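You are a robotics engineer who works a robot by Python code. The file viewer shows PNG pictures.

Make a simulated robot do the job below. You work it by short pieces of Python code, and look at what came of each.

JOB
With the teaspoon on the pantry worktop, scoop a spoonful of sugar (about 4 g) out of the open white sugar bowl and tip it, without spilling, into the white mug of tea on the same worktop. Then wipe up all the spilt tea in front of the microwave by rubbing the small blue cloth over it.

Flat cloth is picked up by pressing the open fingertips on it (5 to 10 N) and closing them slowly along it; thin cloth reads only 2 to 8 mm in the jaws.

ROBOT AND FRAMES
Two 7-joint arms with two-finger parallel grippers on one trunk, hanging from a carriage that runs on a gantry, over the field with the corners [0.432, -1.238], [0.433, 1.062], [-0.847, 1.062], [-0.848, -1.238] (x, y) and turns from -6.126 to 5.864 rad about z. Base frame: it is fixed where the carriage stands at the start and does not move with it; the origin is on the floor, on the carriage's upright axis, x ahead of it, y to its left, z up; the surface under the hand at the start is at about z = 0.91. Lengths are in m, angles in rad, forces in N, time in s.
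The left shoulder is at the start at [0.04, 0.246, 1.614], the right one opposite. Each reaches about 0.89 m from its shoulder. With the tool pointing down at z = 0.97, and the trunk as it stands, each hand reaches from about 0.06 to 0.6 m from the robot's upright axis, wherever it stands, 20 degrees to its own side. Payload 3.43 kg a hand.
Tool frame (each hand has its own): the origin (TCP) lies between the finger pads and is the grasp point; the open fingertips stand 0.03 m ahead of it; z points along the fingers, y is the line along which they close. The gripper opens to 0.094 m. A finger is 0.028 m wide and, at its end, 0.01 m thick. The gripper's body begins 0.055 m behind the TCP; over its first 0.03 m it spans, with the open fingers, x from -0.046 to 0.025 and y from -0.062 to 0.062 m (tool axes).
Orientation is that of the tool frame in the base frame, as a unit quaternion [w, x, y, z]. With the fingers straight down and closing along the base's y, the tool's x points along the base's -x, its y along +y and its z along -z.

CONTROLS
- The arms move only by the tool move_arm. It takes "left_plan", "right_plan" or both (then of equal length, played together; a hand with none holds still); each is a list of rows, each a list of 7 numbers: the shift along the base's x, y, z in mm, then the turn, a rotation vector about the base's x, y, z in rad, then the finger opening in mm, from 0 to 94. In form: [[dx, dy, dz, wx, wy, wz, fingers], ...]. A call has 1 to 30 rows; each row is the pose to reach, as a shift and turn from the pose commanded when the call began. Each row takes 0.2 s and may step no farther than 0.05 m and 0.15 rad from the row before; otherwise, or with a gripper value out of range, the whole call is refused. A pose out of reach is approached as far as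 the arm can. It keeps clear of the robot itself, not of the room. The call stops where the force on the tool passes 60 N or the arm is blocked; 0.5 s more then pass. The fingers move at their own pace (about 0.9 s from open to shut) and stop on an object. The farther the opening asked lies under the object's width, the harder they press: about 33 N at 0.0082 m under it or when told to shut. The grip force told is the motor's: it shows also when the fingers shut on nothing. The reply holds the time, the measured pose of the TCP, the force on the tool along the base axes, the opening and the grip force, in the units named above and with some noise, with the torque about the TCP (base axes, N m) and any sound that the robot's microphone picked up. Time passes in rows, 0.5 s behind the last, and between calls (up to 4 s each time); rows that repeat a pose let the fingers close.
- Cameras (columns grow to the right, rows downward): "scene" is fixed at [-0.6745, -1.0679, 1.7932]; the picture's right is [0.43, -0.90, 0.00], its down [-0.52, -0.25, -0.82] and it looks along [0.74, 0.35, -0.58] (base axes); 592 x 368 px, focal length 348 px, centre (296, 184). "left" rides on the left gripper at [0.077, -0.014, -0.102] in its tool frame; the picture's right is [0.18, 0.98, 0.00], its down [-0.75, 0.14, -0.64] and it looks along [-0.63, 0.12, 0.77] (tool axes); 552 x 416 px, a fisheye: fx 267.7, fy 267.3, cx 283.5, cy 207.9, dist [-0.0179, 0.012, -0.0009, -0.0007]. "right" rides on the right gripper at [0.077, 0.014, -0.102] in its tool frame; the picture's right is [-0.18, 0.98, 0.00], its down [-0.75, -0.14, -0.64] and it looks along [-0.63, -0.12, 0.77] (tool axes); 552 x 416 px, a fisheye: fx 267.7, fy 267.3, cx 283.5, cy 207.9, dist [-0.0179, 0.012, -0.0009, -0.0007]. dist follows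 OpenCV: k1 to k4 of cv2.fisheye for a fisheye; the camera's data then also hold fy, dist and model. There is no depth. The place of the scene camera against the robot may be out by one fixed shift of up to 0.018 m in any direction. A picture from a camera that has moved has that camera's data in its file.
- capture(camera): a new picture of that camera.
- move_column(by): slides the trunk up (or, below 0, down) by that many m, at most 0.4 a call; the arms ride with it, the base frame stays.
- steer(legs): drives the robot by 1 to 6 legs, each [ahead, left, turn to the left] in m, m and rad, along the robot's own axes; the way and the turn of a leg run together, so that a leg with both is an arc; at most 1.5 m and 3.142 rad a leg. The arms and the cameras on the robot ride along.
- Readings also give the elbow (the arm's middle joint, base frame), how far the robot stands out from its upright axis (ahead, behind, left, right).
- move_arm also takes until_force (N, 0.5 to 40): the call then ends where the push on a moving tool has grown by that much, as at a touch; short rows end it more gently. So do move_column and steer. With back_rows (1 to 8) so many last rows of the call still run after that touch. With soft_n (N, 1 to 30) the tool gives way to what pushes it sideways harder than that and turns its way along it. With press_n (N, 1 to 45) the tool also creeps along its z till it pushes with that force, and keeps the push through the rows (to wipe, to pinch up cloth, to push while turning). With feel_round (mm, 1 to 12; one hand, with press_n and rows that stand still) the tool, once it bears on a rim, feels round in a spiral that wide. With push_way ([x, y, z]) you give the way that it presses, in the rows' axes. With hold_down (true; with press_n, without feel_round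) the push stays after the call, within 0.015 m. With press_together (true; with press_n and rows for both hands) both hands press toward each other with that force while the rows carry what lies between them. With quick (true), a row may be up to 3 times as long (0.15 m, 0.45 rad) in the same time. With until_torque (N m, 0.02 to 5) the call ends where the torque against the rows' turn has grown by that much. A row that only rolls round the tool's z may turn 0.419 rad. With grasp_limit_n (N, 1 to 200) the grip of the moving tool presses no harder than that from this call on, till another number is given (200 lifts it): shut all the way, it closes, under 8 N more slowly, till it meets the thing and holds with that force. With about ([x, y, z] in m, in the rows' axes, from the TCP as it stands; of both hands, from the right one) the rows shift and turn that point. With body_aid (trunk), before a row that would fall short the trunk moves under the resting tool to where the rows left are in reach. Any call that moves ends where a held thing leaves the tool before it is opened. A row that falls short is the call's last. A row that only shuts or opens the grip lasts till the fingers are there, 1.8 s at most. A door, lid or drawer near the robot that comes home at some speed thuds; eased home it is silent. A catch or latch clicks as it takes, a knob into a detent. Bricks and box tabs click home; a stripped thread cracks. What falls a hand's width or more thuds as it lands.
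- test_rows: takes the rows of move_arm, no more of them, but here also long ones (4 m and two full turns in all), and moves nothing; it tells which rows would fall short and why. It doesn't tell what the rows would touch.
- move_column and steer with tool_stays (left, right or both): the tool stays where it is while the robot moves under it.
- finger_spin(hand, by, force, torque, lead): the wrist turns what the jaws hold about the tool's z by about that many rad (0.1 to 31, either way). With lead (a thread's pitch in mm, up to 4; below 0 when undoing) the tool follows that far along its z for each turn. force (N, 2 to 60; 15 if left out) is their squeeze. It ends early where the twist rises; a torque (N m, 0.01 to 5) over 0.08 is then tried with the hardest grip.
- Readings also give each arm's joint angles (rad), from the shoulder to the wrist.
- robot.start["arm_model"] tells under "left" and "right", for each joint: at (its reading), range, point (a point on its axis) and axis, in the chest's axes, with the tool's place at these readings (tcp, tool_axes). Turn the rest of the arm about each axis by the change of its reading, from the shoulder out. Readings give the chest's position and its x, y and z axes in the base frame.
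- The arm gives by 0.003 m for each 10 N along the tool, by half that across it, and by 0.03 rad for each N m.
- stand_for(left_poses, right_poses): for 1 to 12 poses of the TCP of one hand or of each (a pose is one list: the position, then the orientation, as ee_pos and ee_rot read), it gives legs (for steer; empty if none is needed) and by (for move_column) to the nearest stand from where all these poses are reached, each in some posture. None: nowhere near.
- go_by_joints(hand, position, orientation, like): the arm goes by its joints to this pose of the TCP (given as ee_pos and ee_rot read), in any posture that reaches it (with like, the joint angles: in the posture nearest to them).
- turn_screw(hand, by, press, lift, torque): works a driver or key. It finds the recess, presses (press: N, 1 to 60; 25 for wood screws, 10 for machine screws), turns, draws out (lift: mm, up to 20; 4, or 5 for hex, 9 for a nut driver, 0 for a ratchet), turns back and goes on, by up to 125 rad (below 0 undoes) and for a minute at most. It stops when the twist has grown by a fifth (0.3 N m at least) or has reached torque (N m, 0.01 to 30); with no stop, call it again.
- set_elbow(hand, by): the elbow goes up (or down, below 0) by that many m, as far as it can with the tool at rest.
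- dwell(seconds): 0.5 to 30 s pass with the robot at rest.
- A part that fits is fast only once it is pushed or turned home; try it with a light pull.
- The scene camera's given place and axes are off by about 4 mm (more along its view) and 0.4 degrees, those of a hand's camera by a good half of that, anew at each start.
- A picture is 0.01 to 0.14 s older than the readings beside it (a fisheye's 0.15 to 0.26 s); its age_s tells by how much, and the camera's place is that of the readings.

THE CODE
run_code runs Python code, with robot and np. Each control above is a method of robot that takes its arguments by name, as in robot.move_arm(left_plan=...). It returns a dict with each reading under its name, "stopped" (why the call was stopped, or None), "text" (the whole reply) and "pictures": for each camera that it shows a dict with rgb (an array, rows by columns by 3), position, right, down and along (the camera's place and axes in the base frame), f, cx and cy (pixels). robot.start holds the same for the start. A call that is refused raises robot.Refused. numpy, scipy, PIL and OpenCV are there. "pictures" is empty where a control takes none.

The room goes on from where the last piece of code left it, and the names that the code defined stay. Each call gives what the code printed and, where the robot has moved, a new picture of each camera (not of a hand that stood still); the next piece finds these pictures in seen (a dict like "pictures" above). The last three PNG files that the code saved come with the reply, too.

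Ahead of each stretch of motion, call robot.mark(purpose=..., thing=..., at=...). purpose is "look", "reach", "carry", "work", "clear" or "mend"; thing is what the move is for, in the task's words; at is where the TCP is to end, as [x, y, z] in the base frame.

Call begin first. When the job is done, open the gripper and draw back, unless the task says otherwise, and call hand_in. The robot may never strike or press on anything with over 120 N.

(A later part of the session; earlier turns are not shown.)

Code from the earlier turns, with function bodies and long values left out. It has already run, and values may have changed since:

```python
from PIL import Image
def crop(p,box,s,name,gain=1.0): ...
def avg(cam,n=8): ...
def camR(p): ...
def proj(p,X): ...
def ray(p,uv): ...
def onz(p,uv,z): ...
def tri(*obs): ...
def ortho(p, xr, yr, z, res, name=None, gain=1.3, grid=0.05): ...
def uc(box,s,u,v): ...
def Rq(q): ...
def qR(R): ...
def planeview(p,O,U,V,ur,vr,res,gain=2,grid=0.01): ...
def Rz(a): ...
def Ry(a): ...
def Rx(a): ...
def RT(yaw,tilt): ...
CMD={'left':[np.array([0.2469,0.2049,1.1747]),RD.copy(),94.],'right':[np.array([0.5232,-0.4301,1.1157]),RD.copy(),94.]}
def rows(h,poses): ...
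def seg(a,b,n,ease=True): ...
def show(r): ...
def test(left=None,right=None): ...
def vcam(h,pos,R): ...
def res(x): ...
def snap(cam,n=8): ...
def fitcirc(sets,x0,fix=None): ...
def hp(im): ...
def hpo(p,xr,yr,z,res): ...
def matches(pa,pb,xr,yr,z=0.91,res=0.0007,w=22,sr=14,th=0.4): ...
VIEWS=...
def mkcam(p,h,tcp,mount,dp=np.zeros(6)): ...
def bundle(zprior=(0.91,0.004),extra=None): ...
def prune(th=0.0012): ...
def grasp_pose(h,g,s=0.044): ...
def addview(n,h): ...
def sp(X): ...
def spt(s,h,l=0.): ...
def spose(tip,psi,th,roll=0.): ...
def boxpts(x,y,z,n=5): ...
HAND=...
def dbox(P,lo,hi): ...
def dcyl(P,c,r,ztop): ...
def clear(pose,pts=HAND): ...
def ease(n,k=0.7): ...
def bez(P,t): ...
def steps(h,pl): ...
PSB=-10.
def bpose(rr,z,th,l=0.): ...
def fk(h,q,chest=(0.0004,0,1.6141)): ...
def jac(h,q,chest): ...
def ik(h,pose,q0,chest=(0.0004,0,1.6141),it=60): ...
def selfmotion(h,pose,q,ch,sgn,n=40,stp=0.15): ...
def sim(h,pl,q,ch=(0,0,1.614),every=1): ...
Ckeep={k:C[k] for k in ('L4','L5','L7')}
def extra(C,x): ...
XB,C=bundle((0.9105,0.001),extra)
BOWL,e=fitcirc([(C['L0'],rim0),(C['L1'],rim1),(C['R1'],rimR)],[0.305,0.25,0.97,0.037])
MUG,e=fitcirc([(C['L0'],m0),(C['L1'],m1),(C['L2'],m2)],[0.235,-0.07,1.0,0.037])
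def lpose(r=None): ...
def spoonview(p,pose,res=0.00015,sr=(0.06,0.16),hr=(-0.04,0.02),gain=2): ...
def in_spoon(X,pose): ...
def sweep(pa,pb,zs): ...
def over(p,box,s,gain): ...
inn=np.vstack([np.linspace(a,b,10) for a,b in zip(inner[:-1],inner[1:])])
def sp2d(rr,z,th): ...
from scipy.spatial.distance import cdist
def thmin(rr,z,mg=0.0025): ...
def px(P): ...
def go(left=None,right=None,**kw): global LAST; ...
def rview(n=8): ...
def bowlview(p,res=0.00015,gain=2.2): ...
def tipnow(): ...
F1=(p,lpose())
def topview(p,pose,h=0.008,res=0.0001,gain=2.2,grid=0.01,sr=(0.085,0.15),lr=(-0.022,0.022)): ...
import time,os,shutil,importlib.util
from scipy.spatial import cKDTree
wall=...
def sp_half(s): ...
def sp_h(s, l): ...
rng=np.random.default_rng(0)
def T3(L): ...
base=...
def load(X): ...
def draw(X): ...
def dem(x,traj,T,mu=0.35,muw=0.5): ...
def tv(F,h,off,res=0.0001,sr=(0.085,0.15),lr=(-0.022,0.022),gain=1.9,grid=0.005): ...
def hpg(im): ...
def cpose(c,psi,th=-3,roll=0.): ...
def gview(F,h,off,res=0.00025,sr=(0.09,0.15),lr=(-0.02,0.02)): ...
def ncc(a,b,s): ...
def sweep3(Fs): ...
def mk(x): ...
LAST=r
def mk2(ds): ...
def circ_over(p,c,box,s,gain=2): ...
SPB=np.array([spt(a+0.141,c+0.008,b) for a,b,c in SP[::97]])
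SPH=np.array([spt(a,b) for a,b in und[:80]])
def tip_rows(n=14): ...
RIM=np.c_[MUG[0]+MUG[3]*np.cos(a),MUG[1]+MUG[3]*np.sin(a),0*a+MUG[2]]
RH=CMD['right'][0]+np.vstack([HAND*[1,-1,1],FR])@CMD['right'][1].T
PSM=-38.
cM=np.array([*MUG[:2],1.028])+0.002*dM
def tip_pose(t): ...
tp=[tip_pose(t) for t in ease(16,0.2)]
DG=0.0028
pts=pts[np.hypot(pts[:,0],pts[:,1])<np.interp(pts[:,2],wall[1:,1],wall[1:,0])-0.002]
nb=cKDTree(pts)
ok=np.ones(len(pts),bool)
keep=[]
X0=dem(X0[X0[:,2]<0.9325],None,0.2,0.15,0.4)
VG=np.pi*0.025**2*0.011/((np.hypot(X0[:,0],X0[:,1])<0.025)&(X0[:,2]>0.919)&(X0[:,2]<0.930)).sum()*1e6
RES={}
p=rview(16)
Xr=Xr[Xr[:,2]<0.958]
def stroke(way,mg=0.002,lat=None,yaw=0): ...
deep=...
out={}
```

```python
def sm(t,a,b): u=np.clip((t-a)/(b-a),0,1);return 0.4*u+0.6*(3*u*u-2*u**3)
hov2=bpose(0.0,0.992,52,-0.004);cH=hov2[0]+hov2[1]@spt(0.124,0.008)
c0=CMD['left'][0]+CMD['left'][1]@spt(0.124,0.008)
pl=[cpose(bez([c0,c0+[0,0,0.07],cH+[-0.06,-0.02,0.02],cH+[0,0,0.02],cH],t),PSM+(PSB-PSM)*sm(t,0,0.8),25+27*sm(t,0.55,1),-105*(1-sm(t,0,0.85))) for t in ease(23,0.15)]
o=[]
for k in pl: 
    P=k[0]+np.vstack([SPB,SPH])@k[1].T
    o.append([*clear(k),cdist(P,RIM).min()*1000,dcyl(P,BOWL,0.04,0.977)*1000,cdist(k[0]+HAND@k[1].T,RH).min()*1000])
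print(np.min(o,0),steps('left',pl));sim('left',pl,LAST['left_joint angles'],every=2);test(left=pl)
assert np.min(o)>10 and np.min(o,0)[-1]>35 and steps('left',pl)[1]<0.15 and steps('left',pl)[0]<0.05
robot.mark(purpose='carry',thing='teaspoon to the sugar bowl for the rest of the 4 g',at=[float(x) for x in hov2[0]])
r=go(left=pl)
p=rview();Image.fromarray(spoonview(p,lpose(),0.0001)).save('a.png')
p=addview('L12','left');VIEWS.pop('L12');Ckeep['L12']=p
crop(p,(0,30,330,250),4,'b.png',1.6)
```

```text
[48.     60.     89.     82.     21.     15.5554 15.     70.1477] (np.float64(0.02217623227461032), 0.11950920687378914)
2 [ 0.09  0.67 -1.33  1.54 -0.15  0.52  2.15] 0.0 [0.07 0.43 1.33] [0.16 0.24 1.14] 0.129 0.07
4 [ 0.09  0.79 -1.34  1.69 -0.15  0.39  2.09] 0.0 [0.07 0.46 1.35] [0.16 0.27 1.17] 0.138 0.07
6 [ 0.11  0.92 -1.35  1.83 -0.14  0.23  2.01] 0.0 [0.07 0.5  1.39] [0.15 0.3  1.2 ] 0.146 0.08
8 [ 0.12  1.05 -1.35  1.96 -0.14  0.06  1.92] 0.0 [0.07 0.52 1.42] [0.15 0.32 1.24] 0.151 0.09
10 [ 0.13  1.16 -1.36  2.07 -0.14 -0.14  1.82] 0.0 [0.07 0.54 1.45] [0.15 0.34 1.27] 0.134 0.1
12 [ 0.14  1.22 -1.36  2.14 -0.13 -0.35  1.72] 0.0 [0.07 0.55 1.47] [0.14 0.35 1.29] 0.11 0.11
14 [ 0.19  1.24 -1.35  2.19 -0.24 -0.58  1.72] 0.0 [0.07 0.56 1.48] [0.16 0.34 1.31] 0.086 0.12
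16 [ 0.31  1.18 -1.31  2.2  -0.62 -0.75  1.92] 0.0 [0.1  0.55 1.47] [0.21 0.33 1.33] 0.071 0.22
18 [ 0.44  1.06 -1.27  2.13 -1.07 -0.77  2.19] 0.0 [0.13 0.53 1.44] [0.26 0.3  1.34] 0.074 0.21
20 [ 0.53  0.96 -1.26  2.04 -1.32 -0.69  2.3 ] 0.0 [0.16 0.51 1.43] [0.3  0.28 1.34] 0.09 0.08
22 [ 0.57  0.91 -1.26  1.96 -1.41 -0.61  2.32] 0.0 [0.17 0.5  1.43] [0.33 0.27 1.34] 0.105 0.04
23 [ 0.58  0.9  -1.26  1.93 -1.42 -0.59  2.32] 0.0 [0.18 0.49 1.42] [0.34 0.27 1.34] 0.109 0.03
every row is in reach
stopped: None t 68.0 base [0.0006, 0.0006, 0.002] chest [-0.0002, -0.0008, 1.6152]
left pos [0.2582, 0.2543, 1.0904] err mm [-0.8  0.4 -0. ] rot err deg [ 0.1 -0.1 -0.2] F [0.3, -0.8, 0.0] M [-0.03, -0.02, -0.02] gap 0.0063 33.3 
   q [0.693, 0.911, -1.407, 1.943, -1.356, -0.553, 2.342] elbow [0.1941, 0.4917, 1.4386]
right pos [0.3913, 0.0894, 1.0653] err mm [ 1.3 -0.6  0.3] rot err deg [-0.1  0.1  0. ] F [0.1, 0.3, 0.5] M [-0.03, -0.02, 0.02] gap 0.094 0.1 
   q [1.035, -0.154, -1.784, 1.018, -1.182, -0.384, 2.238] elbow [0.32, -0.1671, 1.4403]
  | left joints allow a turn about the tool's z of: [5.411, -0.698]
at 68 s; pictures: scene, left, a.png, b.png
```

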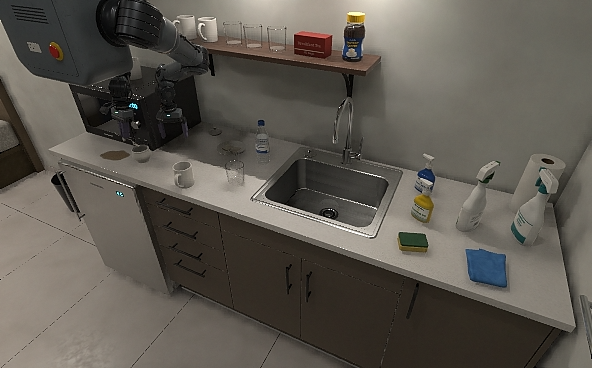

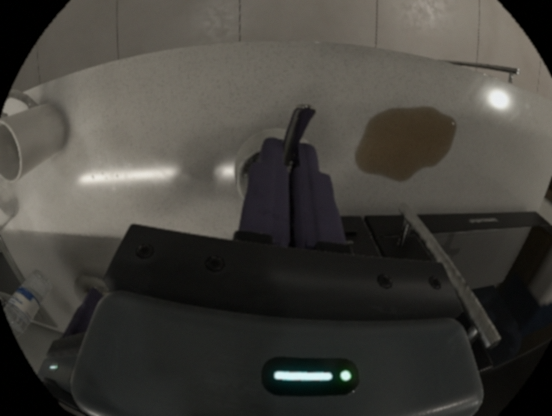

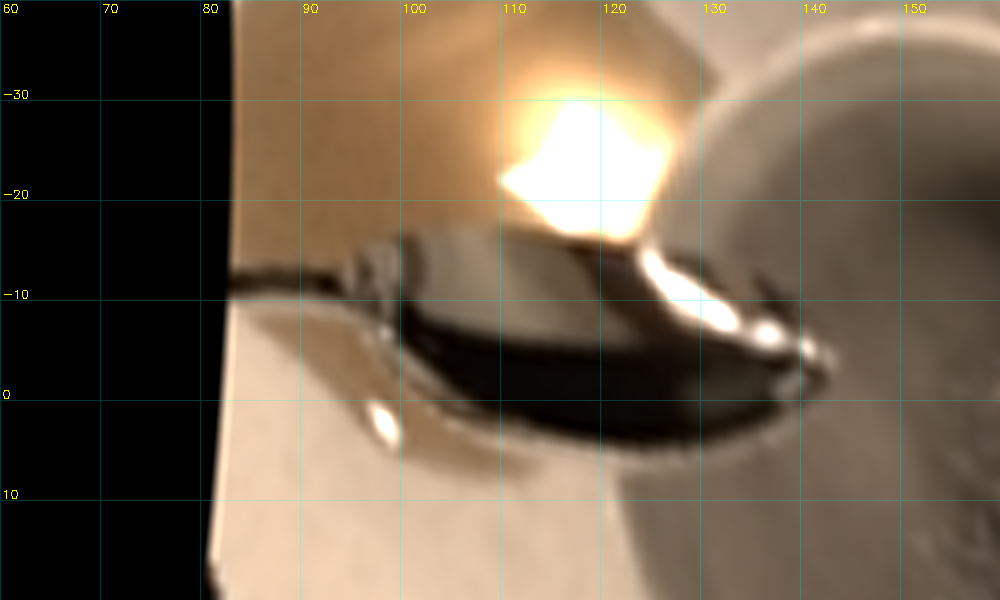

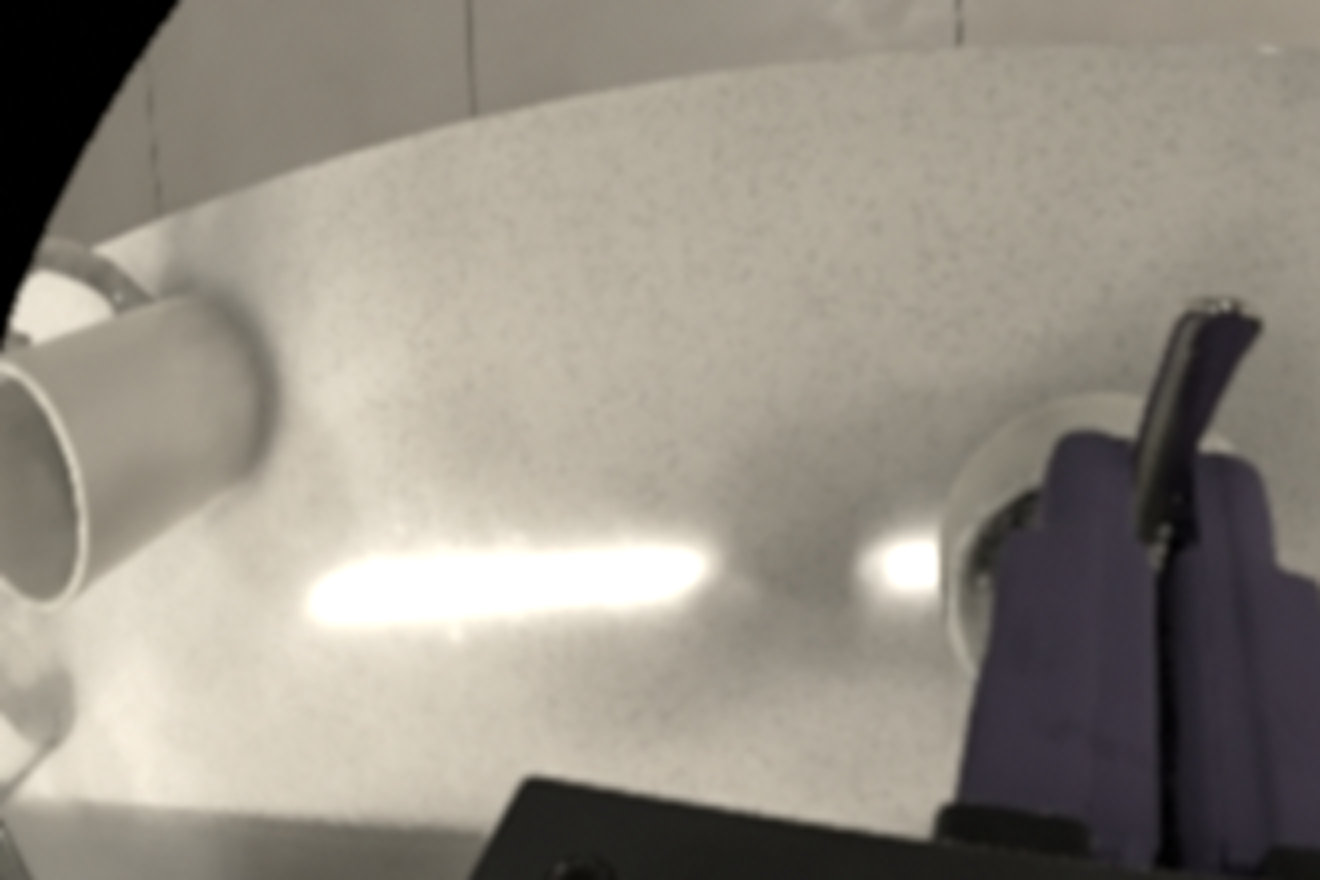

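```python
dn2=[(-0.0005,0.984,52.5),(-0.001,0.974,53.5),(-0.002,0.964,54.5),(-0.003,0.954,55.5),(-0.004,0.945,57),(-0.0045,0.938,58),(-0.004,0.932,58.5),(-0.003,0.927,58.5),(-0.0018,0.9235,58.5),(-0.0005,0.921,58.3),(0.001,0.9195,57.8)]
fw2=[(0.0035,0.9187),(0.0065,0.9183),(0.010,0.918),(0.0135,0.918),(0.017,0.918),(0.020,0.918),(0.023,0.9185),(0.0255,0.9197),(0.0275,0.9212)]
fw2=[(a,b,thmin(a,b,0.0025)) for a,b in fw2]
pl=[bpose(*w,l=np.interp(w[1],[0.93,0.99],[-0.007,-0.004])) for w in dn2]+[bpose(*w,l=np.interp(w[0],[0.002,0.028],[-0.007,-0.001])) for w in fw2]
print(np.min([clear(k) for k in pl],0))
robot.mark(purpose='work',thing='scoop sugar with the teaspoon',at=[float(x) for x in bpose(0.026,0.981,0)[0]])
r=go(left=pl,until_force=3.0);print(tipnow())
p=rview();Image.fromarray(bowlview(p,gain=2.6)).save('a.png')
up2=[(0.030,0.924),(0.0325,0.9275),(0.035,0.9317),(0.0372,0.9368),(0.0385,0.943),(0.0382,0.950),(0.036,0.957),(0.033,0.964),(0.030,0.970),(0.028,0.975),(0.0265,0.979),(0.026,0.981)]
up2=[(a,b,max(0,thmin(a,b))) for a,b in up2]
if not r['stopped']:
    r=go(left=[bpose(*w) for w in up2])
    p=rview(24);G1=(p,lpose());Image.fromarray(bowlview(p,gain=2.2)).save('b.png');print(tipnow())
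    Image.fromarray(np.hstack([topview(*F1),topview(*G1)])).save('c.png')
```

```text
[ 15.  14.  86.   4. 239.]
stopped: None t 73.3 base [0.0006, 0.0006, 0.002] chest [-0.0, -0.0008, 1.6154]
left pos [0.2715, 0.2538, 1.0104] err mm [-0.1 -0.8 -0.2] rot err deg [-0.   0.3 -0.1] F [0.2, 0.3, 0.7] M [0.04, 0.0, 0.01] gap 0.0063 33.1 
   q [0.616, 0.897, -1.532, 1.777, -0.895, -0.665, 2.021] elbow [0.178, 0.4912, 1.4216]
right pos [0.3916, 0.0893, 1.0654] err mm [ 1.6 -0.7  0.4] rot err deg [-0.1  0.1 -0.1] F [0.3, 0.7, 0.4] M [0.02, -0.02, -0.01] gap 0.094 0.0 
   q [1.035, -0.154, -1.784, 1.018, -1.18, -0.384, 2.236] elbow [0.32, -0.1671, 1.4403]
  | left joints allow a turn about the tool's z of: [5.411, -4.014]
[ 0.0271 -0.0022  0.9207]
stopped: None t 76.2 base [0.0006, 0.0006, 0.002] chest [-0.0001, -0.0008, 1.6154]
left pos [0.2279, 0.2651, 1.0037] err mm [0.7 1.5 0.3] rot err deg [ 0.1  0.1 -0.1] F [0.1, 0.1, -0.1] M [0.02, 0.0, 0.01] gap 0.0063 33.0 
   q [0.25, 0.958, -1.895, 1.77, 0.929, -0.552, 0.972] elbow [0.0819, 0.5064, 1.3989]
right pos [0.3916, 0.0894, 1.0654] err mm [ 1.6 -0.6  0.4] rot err deg [-0.1  0.1  0. ] F [0.7, 0.0, -0.2] M [-0.01, 0.0, 0.01] gap 0.094 0.0 
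   q [1.035, -0.154, -1.784, 1.018, -1.18, -0.384, 2.238] elbow [0.32, -0.1671, 1.4403]
  | left joints allow a turn about the tool's z of: [4.189, -2.094]
[0.0264 0.0015 0.9811]
at 76 s; pictures: scene, left, a.png, b.png, c.png
```

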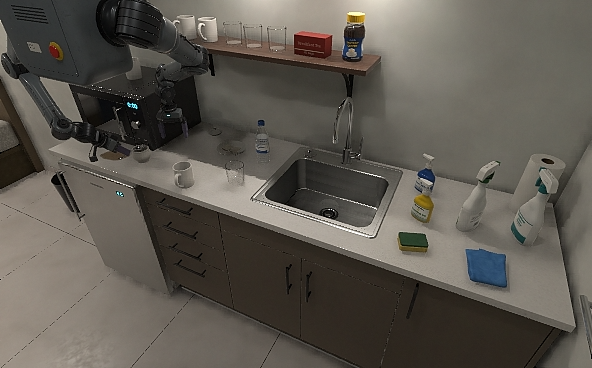

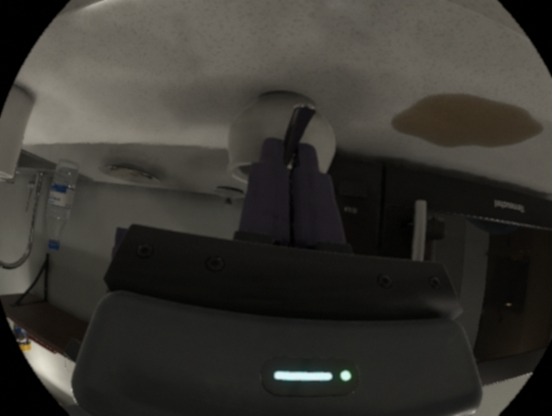

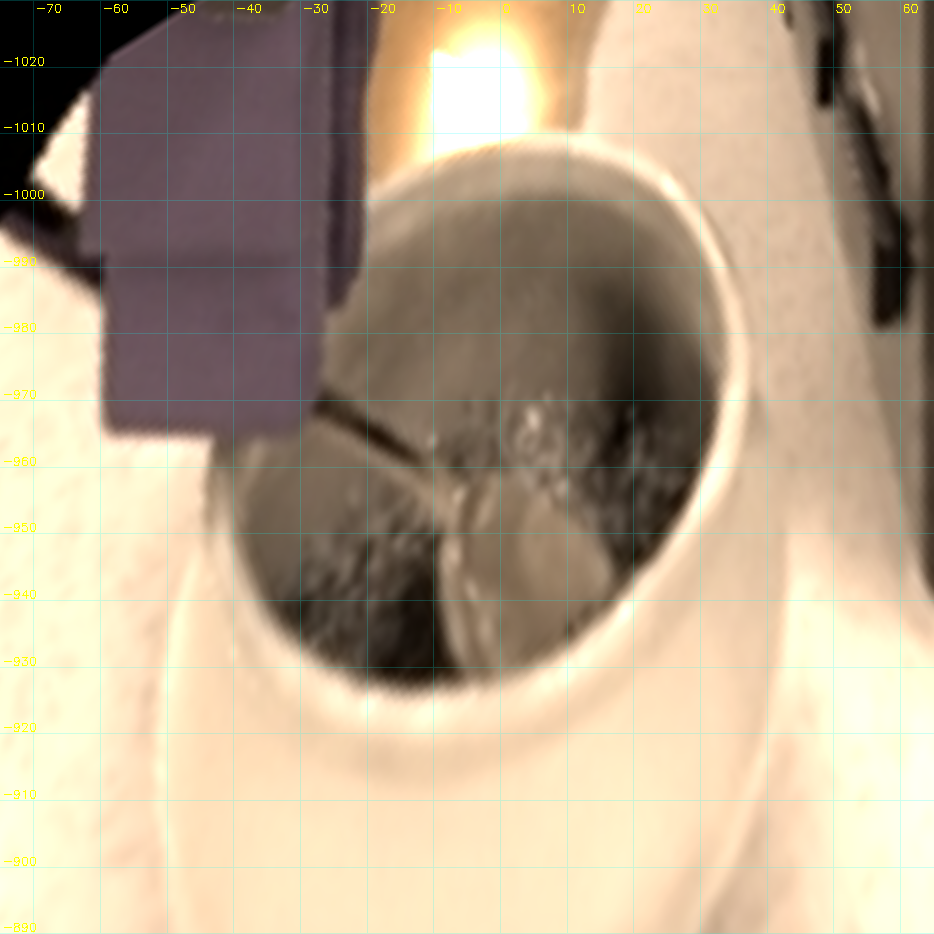

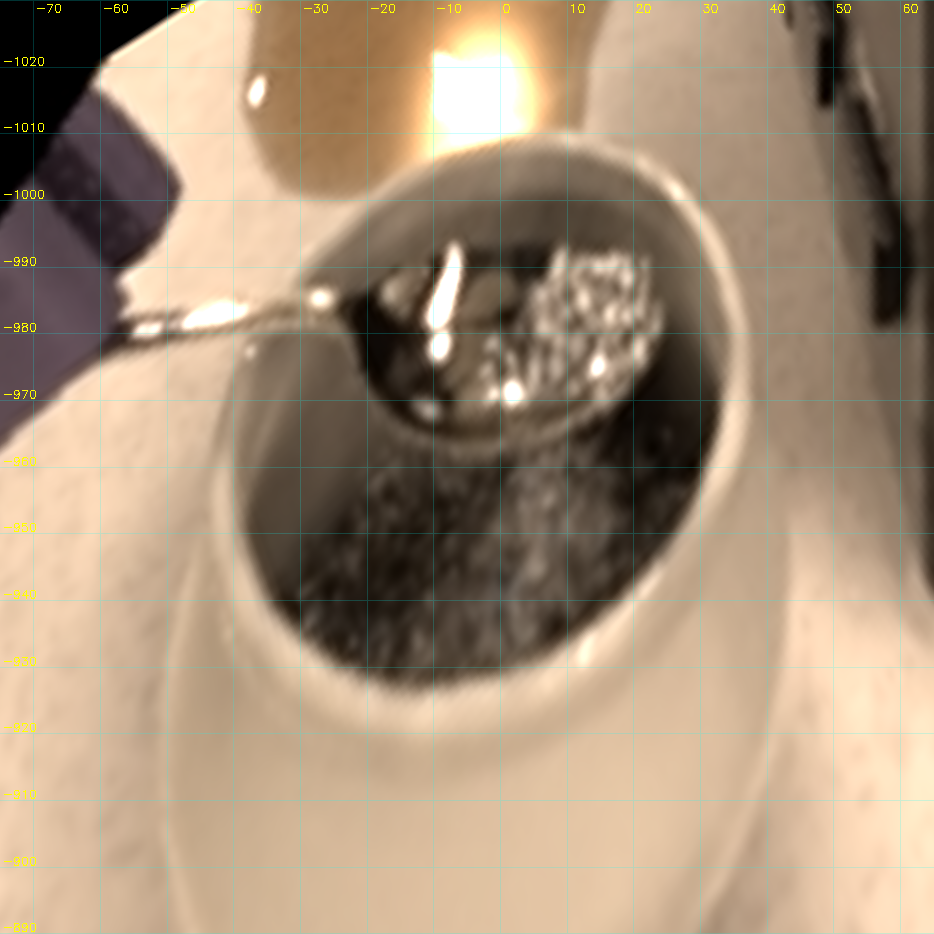

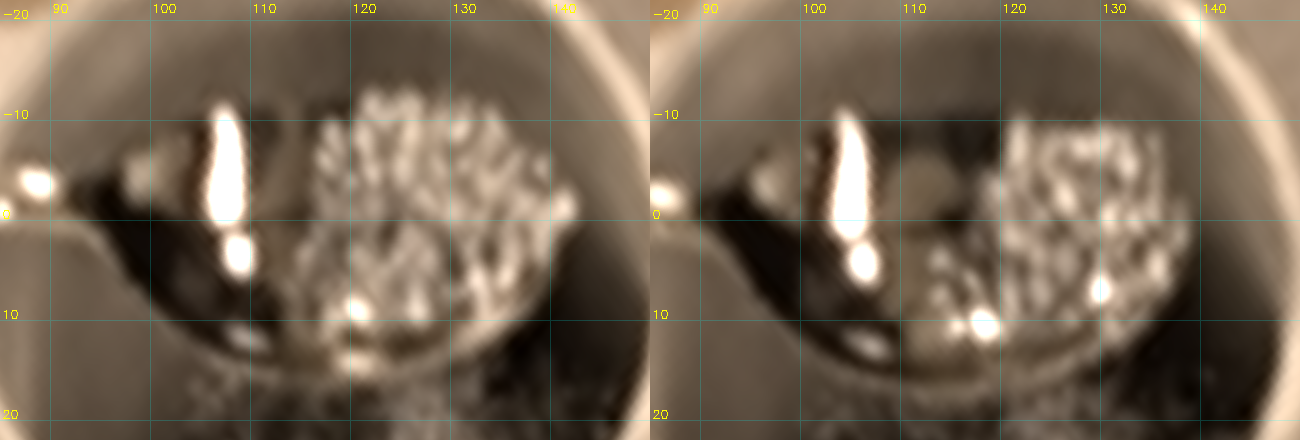

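```python
def thmin3(rr,l,z,mg=0.0025): return thmin(rr-(0.0355-np.sqrt(0.0355**2-l*l)),z,mg)
def topup(way,yaw=0,dz=0.0025,dr=-0.0015):
    o=[base[-1]]
    for i,(a,l,b) in enumerate(way+[(a,0,b) for a,b,c in up2[1:-2]]):
        if b<0.93: b+=dz
        th=max(0,thmin3(a,l,b));y=yaw*min(1,(i+1)/2);v=Rz(y)@[a+dr,l,0];o.append((v[0],v[1],b,th,y,0))
    return o
Xs=out['same'];out2={}
def wayl(l): return [(0.02,l*0.5,0.962),(0.012,l,0.948),(0.004,l,0.936),(0.002,l,0.928),(0.004,l,0.920),(0.010,l,0.918),(0.017,l*0.8,0.918),(0.023,l*0.5,0.919),(0.028,l*0.2,0.922)]
for n_,tr in (('lat14',topup(wayl(0.014))),('yaw40',topup(wayl(0.0),40)),('yaw30 lat12',topup(wayl(0.012),30)),('lat19',topup(wayl(0.019)))):
    out2[n_]=dem(Xs,tr,3.2,0.18,0.4);print(n_,load(out2[n_]))
Image.fromarray(np.hstack([draw(x) for x in out2.values()])).save('a.png')
```

```text
lat14 2.2765416206538083
yaw40 1.6069705557556295
yaw30 lat12 2.1617580095284064
lat19 2.18088861138264
at 76 s; pictures: a.png
```

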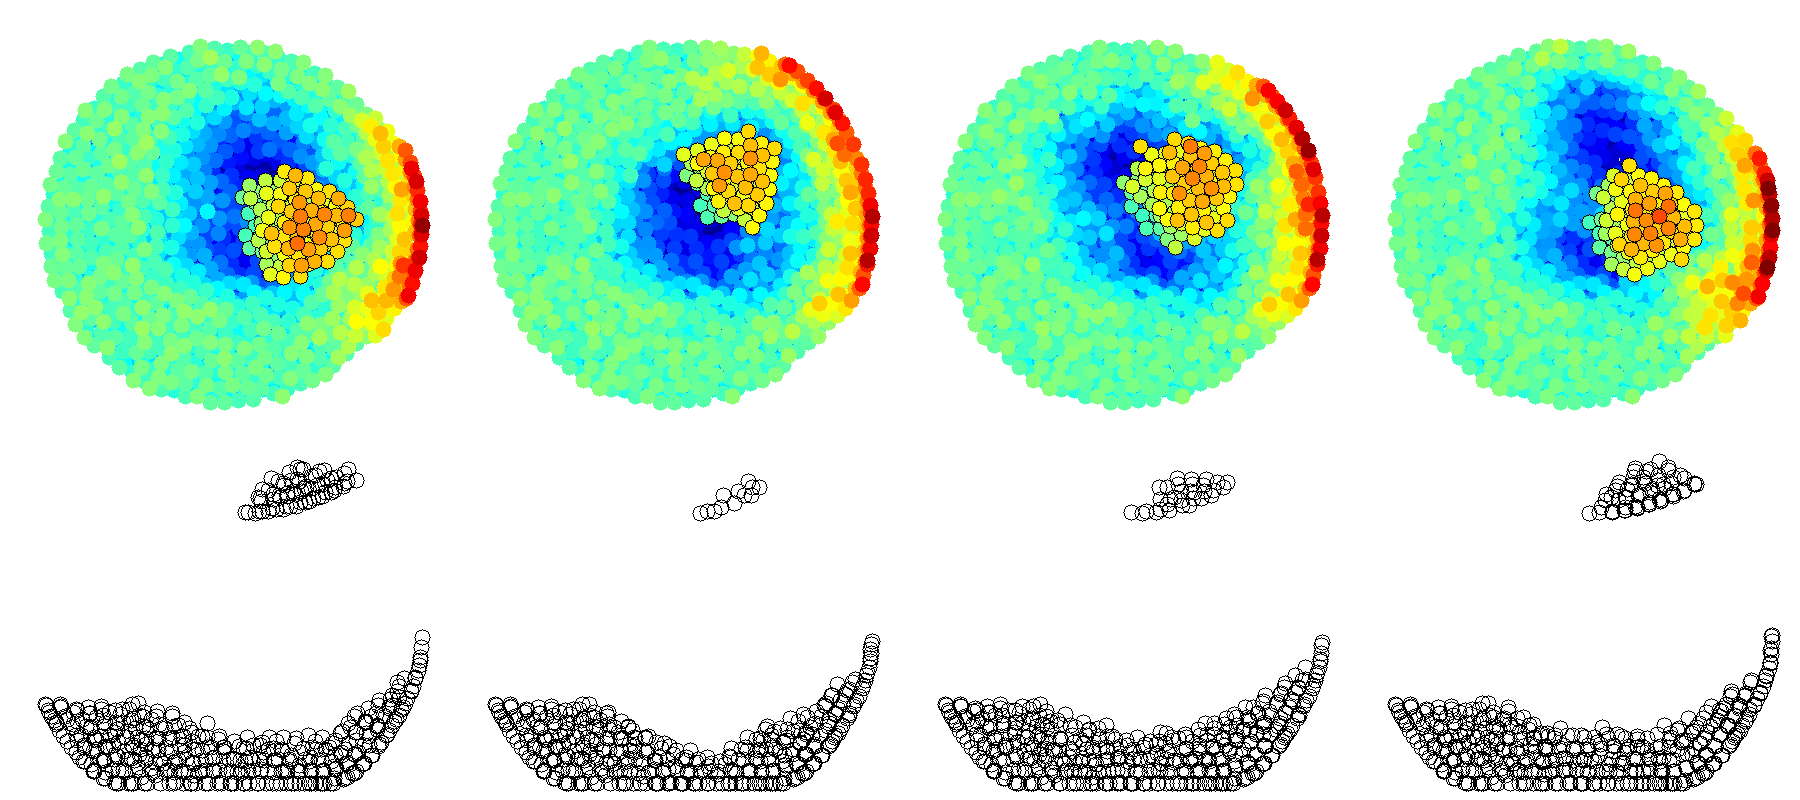

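```python
L_=0.014
w3=[(0.024,0.002,0.975),(0.022,0.004,0.969),(0.019,0.007,0.962),(0.016,0.010,0.956),(0.012,0.012,0.950),(0.008,L_,0.944),(0.005,L_,0.938),(0.003,L_,0.932),(0.0025,L_,0.927),(0.003,L_,0.923),(0.0045,L_,0.9198),(0.0075,L_,0.918),(0.011,0.0135,0.9175),(0.0145,0.0125,0.9175),(0.018,0.011,0.9175),(0.021,0.009,0.9178),(0.024,0.007,0.9187),(0.0265,0.005,0.9202),(0.0285,0.003,0.922)]
pl=[bpose(a,b,thmin3(a,l,b,0.003 if b>0.926 else 0.0025),l) for a,l,b in w3]
print([thmin3(a,l,b,0.003 if b>0.926 else 0.0025) for a,l,b in w3])
o=[]
for k in pl:
    P=k[0]+np.vstack([SPB,SPH])@k[1].T;o.append([*clear(k),cdist(np.c_[np.hypot(*(P[:,:2]-BOWL[:2]).T),P[:,2]],inn).min()*1000])
print(np.min(o,0),steps('left',pl));print(np.round(np.array(o)[:,-1],1))
assert np.min(o,0)[1]>=8 and np.min(o,0)[3]>=3 and steps('left',pl)[1]<0.15 and np.min(o)>1.4
robot.mark(purpose='work',thing='fill the teaspoon with sugar',at=[float(x) for x in bpose(0.026,0.981,0)[0]])
r=go(left=pl,until_force=3.0);print(tipnow())
p=rview();Image.fromarray(bowlview(p,gain=2.6)).save('a.png')
```

```text
[np.float64(2.25), np.float64(8.0), np.float64(15.25), np.float64(22.25), np.float64(30.25), np.float64(39.0), np.float64(45.5), np.float64(51.25), np.float64(54.75), np.float64(56.25), np.float64(56.75), np.float64(56.0), np.float64(54.0), np.float64(51.75), np.float64(49.75), np.float64(47.75), np.float64(45.75), np.float64(44.0), np.float64(42.0)]
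[ 13.       4.      70.       4.     248.       0.9385] (np.float64(0.010036445278773377), 0.15271630954950383)
[2.9 2.9 2.8 2.9 2.4 0.9 1.8 2.8 2.7 2.3 2.1 2.3 2.  2.  2.2 1.9 1.9 1.6 1.7]
Traceback (most recent call last):
  File "code50", line 10, in <module>
    assert np.min(o,0)[1]>=8 and np.min(o,0)[3]>=3 and steps('left',pl)[1]<0.15 and np.min(o)>1.4
           ^^^^^^^^^^^^^^^^^^^^^^^^^^^^^^^^^^^^^^^^^^^^^^^^^^^^^^^^^^^^^^^^^^^^^^^^^^^^^^^^^^^^^^
AssertionError
at 76 s; pictures: none, as the robot has not moved
```

```python
SPA=np.vstack([SPB,SPH])
def ypose(a,l,b,th,y):
    v=Rz(PSB+y)@[a,l,0];return spose([*(BOWL[:2]+v[:2]),b],PSB+y,th)
def rimd(k,sel=slice(None)):
    P=k[0]+SPA@k[1].T;return cdist(np.c_[np.hypot(*(P[:,:2]-BOWL[:2]).T),P[:,2]],inn[sel]).min()
def th3(a,l,b,mg=0.0025):
    th=thmin3(a,l,b)-1
    while rimd(ypose(a,l,b,th,0),slice(95,None))<mg and th<65: th+=0.25
    return max(0,th)
w3=[(0.024,0.002,0.975),(0.022,0.004,0.969),(0.019,0.007,0.963),(0.017,0.009,0.957),(0.014,0.011,0.952),(0.011,0.012,0.947),(0.008,0.013,0.942),(0.005,0.013,0.937),(0.003,0.013,0.932),(0.0025,0.013,0.927),(0.003,0.013,0.923),(0.0045,0.013,0.9198),(0.0075,0.013,0.918),(0.011,0.0125,0.9175),(0.0145,0.0115,0.9175),(0.018,0.010,0.9175),(0.021,0.0085,0.9178),(0.024,0.0065,0.9187),(0.0265,0.0045,0.9202),(0.0285,0.0025,0.922)]
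TH=[th3(*w) for w in w3];print(np.array(TH))
for Y in (10,15,20,25):
    pl=[ypose(*w,t,Y*min(1,(i+1)/9)) for i,(w,t) in enumerate(zip(w3,TH))]
    pu=[ypose(a,0,b,c,Y*(1-sm(i,3,11))) for i,(a,b,c) in enumerate(up2)]
    o=[[*clear(k),rimd(k)*1000,cdist(k[0]+HAND@k[1].T,RH).min()*1000] for k in pl+pu];print(Y,np.min(o,0),steps('left',pl+pu))
sim('left',pl+pu,LAST['left_joint angles'],every=3);test(left=(pl+pu)[2:])
```

```text
[ 2.    7.75 14.   20.75 26.75 33.25 41.   45.5  50.75 54.25 56.25 57.   56.   54.25 52.   50.   48.   46.   44.25 42.25]
10 [ 14.      10.      69.       3.     237.       1.6611  74.6374] (np.float64(0.00924850200729369), 0.1366439940161256)
15 [ 15.      14.      68.       3.     230.       1.6611  74.647 ] (np.float64(0.009178228032829716), 0.13835083211352367)
20 [ 16.      17.      68.       3.     224.       1.6611  72.9773] (np.float64(0.009149020236214715), 0.14070562544478218)
25 [ 18.      19.      69.       3.     218.       1.6611  70.844 ] (np.float64(0.00916127415189652), 0.14367651839369405)
3 [ 0.32  1.01 -1.8   1.92  0.57 -0.85  1.22] 0.0 [0.1  0.52 1.42] [0.1  0.32 1.21] 0.077 0.22
6 [ 0.36  1.01 -1.4   1.96 -0.59 -0.91  2.07] 0.0 [0.12 0.52 1.42] [0.23 0.31 1.26] 0.068 0.41
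9 [ 0.45  0.87 -1.23  1.77 -1.16 -0.61  2.48] 0.0 [0.15 0.49 1.4 ] [0.32 0.3  1.27] 0.114 0.11
12 [ 0.5   0.82 -1.22  1.63 -1.25 -0.49  2.44] 0.0 [0.17 0.47 1.4 ] [0.35 0.3  1.27] 0.137 0.03
15 [ 0.47  0.84 -1.23  1.68 -1.16 -0.57  2.43] 0.0 [0.16 0.48 1.4 ] [0.34 0.3  1.26] 0.124 0.04
18 [ 0.44  0.85 -1.25  1.73 -1.05 -0.68  2.4 ] 0.0 [0.15 0.48 1.4 ] [0.32 0.29 1.26] 0.108 0.04
21 [ 0.41  0.87 -1.28  1.79 -0.92 -0.8   2.36] 0.0 [0.14 0.49 1.4 ] [0.29 0.29 1.26] 0.091 0.05
24 [ 0.36  0.92 -1.39  1.88 -0.55 -0.97  2.17] 0.0 [0.13 0.5  1.4 ] [0.24 0.29 1.25] 0.066 0.16
27 [ 0.46  0.95 -1.86  1.92  0.4  -1.    1.52] 0.0 [0.13 0.5  1.41] [0.14 0.3  1.22] 0.062 0.35
30 [ 0.44  0.87 -2.15  1.77  1.03 -0.72  1.09] 0.0 [0.13 0.49 1.39] [0.06 0.32 1.17] 0.101 0.12
32 [ 0.46  0.9  -2.19  1.76  1.03 -0.63  1.06] 0.0 [0.13 0.5  1.4 ] [0.05 0.34 1.18] 0.11 0.03
every row is in reach
at 76 s; pictures: scene
```

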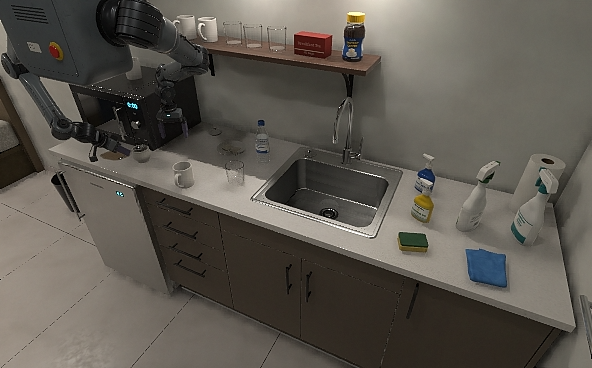

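```python
Y=18
A=np.array([(0.026,0,0.981,0,0)]+[(*w,t,Y*min(1,(i+1)/9)) for i,(w,t) in enumerate(zip(w3,TH))])
ii=np.r_[np.linspace(0,9,13)[1:],np.arange(10,len(A))]
pl=[ypose(*[np.interp(i,np.arange(len(A)),A[:,j]) for j in range(5)]) for i in ii]
pu=[ypose(a,0,b,c,Y*(1-sm(i,3,11))) for i,(a,b,c) in enumerate(up2)]
print(min(rimd(k) for k in pl))
robot.mark(purpose='work',thing='fill the teaspoon with sugar',at=[float(x) for x in pu[-1][0]])
r=go(left=pl,until_force=3.0);print(tipnow())
p=rview();Image.fromarray(bowlview(p,gain=2.6)).save('a.png')
if not r['stopped']:
    r=go(left=pu)
    p=rview(24);G2=(p,lpose());Image.fromarray(bowlview(p,gain=2.2)).save('b.png');print(tipnow())
    Image.fromarray(np.vstack([topview(q[0],pu[-1]) for q in (F1,G1,G2)])).save('c.png')
```

```text
0.0016611225214622325
stopped: None t 81.5 base [0.0006, 0.0006, 0.002] chest [-0.0005, 0.0001, 1.6133]
left pos [0.2699, 0.2465, 1.0111] err mm [-1.6 -0.4  0.3] rot err deg [-0.1 -0.1 -0.1] F [-0.5, -0.3, 0.2] M [0.0, 0.0, -0.03] gap 0.0063 33.1 
   q [0.494, 0.888, -1.379, 1.787, -0.927, -0.728, 2.285] elbow [0.1566, 0.492, 1.4064]
right pos [0.3915, 0.0892, 1.0654] err mm [ 1.5 -0.8  0.4] rot err deg [-0.1  0.1  0. ] F [0.8, -0.1, 0.1] M [-0.02, 0.01, 0.02] gap 0.094 0.1 
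   q [1.037, -0.152, -1.782, 1.023, -1.185, -0.386, 2.241] elbow [0.3195, -0.1649, 1.4367]
  | left joints allow a turn about the tool's z of: [5.76, -3.665]
[0.0251 0.0103 0.9224]
stopped: None t 84.8 base [0.0006, 0.0006, 0.002] chest [-0.0006, 0.0009, 1.6137]
left pos [0.2276, 0.2632, 1.0028] err mm [ 0.4 -0.4 -0.6] rot err deg [-0.1  0.   0.1] F [0.9, 0.0, 0.7] M [0.01, -0.01, 0.02] gap 0.0062 32.8 
   q [0.377, 0.929, -2.075, 1.763, 0.991, -0.597, 1.03] elbow [0.1095, 0.5036, 1.3993]
right pos [0.3914, 0.0892, 1.0653] err mm [ 1.4 -0.8  0.3] rot err deg [-0.1  0.1  0. ] F [-0.1, -0.1, 1.0] M [0.0, -0.03, -0.02] gap 0.094 0.0 
   q [1.035, -0.152, -1.784, 1.019, -1.182, -0.384, 2.238] elbow [0.3214, -0.1673, 1.4423]
  | left joints allow a turn about the tool's z of: [4.189, -2.094]
[ 0.0265 -0.0001  0.9804]
at 85 s; pictures: scene, a.png, b.png, c.png
```

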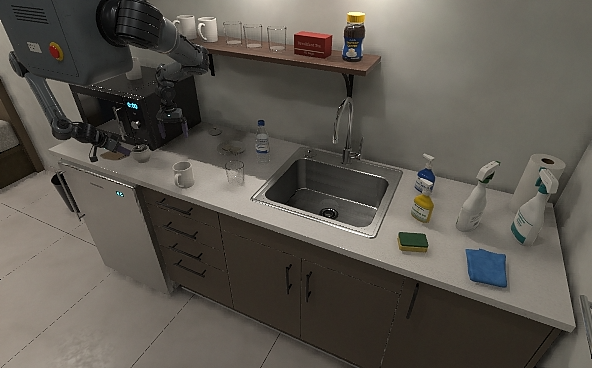

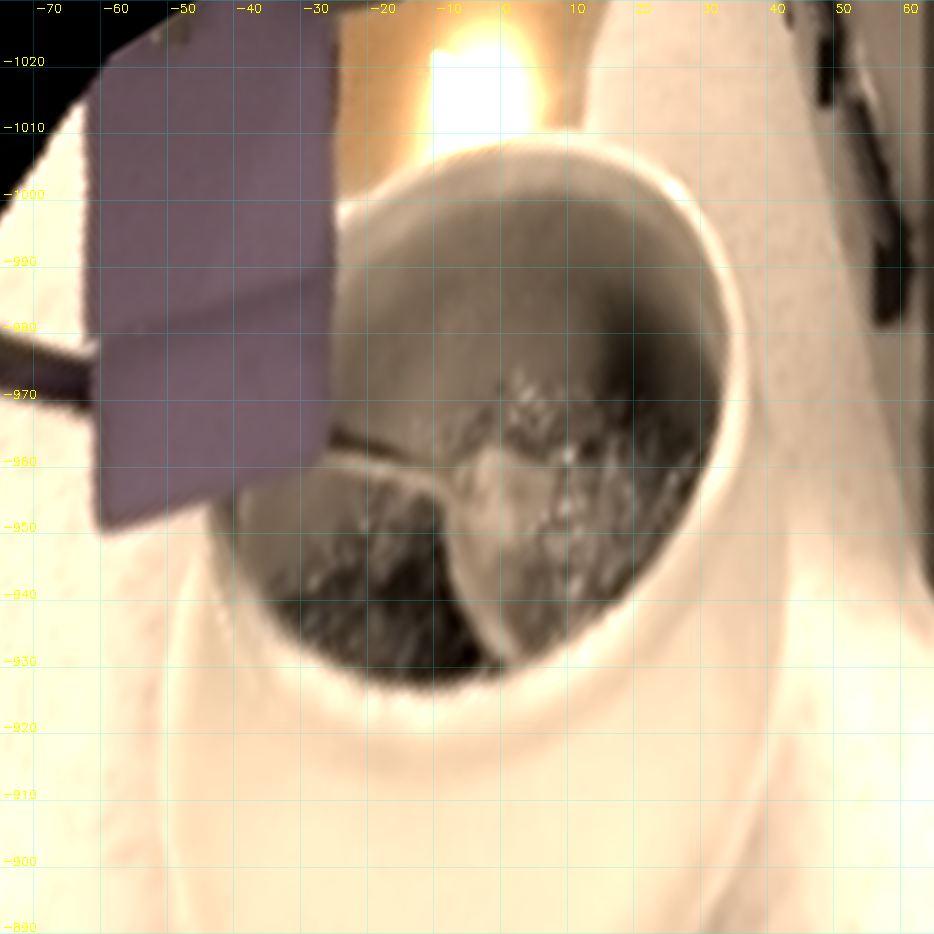

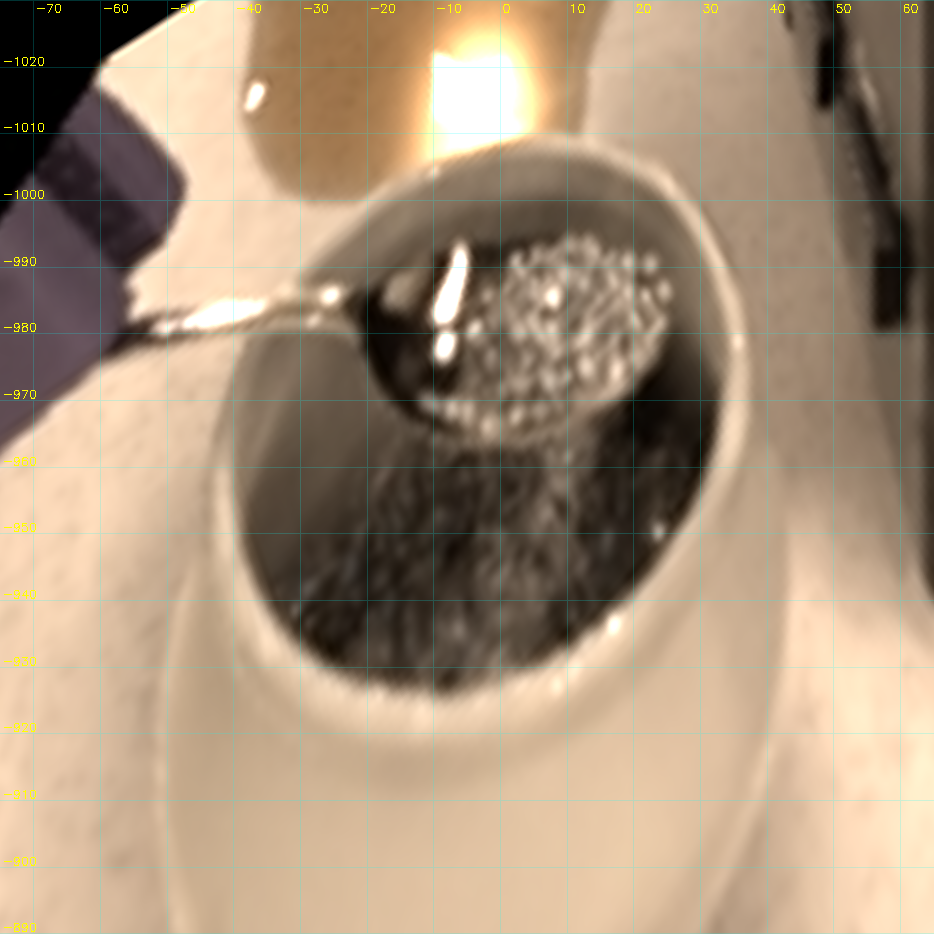

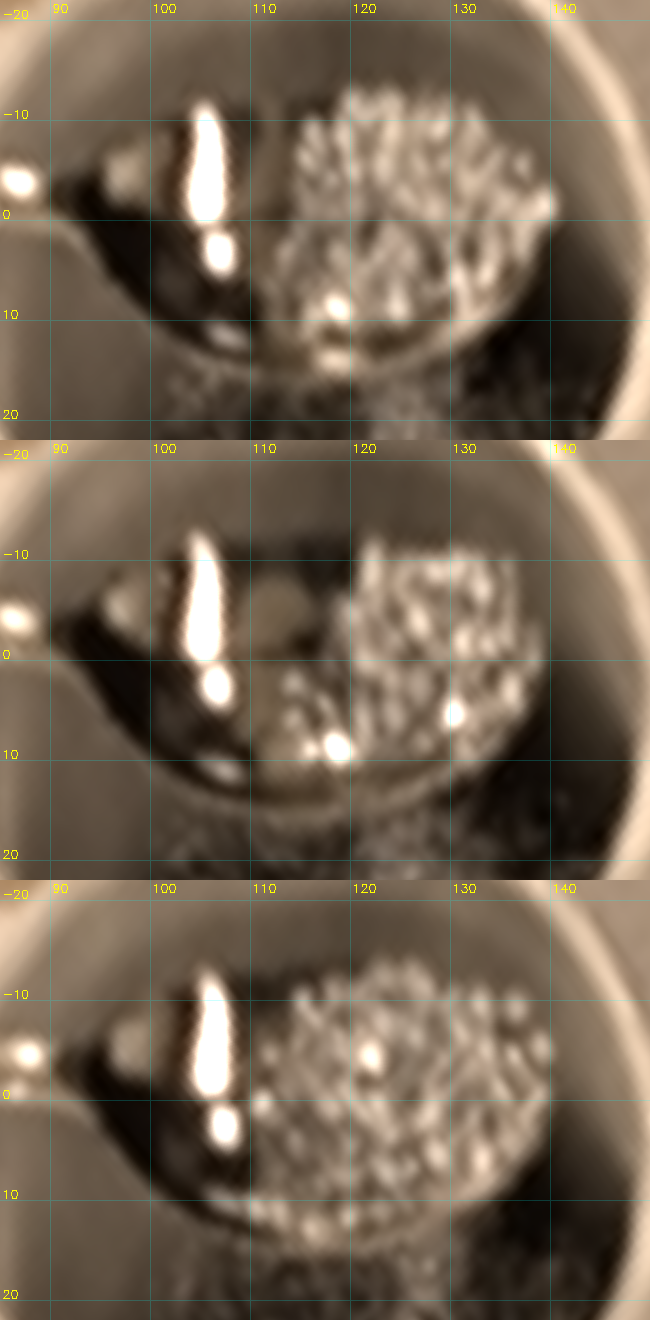

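```python
c0=CMD['left'][0]+CMD['left'][1]@spt(0.124,0.008)
ts=np.linspace(0,1,400);B=np.array([bez([c0,c0+[-0.004,0,0.05],c0+[-0.004,0,0.065],cM+[0.03,0.12,0.005],cM],t) for t in ts]);d=np.r_[0,np.cumsum(np.linalg.norm(np.diff(B,axis=0),axis=1))]
pl=[]
for u in ease(30,0.9):
    c=[np.interp(u*d[-1],d,B[:,i]) for i in range(3)];pl.append(cpose(c,PSB+(PSM-PSB)*np.clip((u-0.1)/0.9,0,1),-3*min(1,u/0.08)))
print(steps('left',pl),np.min([clear(k) for k in pl],0),min(rimd(k) for k in pl),min(cdist(k[0]+SPA@k[1].T,RIM).min() for k in pl),min(cdist(k[0]+np.vstack([SPA,HAND])@k[1].T,RH).min() for k in pl));test(left=pl)
robot.mark(purpose='carry',thing='spoonful of sugar to the mug of tea',at=[float(x) for x in pl[-1][0]])
r=go(left=pl)
p=addview('L13','left');VIEWS.pop('L13')
Image.fromarray(circ_over(p,MUG,(190,40,380,220),5)).save('a.png')
crop(avg('scene'),(130,120,230,200),10,'b.png',1.2)
p=rview(16);crop(p,(150,0,552,180),3.5,'c.png',1.8)
```

```text
(np.float64(0.015185846265701086), 0.026208381182540205) [116.  96. 125.  16.  32.] 0.008445401399767155 0.016971735749838894 0.03229889966412255
every row is in reach
stopped: None t 91.1 base [0.0006, 0.0006, 0.002] chest [-0.0005, 0.0009, 1.6134]
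left pos [0.1674, -0.0182, 1.0464] err mm [-0.8 -0.   0.7] rot err deg [0.2 0.3 0. ] F [0.2, -0.7, 0.2] M [0.0, 0.02, -0.03] gap 0.0062 33.3 
   q [0.283, 0.45, -2.035, 1.782, 1.012, -0.724, 0.431] elbow [0.1148, 0.3692, 1.3057]
right pos [0.3912, 0.0893, 1.0653] err mm [ 1.2 -0.7  0.3] rot err deg [-0.1  0.1  0. ] F [0.5, -0.5, 0.3] M [-0.02, 0.01, 0.01] gap 0.094 0.0 
   q [1.037, -0.152, -1.784, 1.019, -1.183, -0.386, 2.239] elbow [0.3214, -0.1673, 1.4423]
  | left joints allow a turn about the tool's z of: [3.665, -3.491]
at 91 s; pictures: scene, left, a.png, b.png, c.png
```

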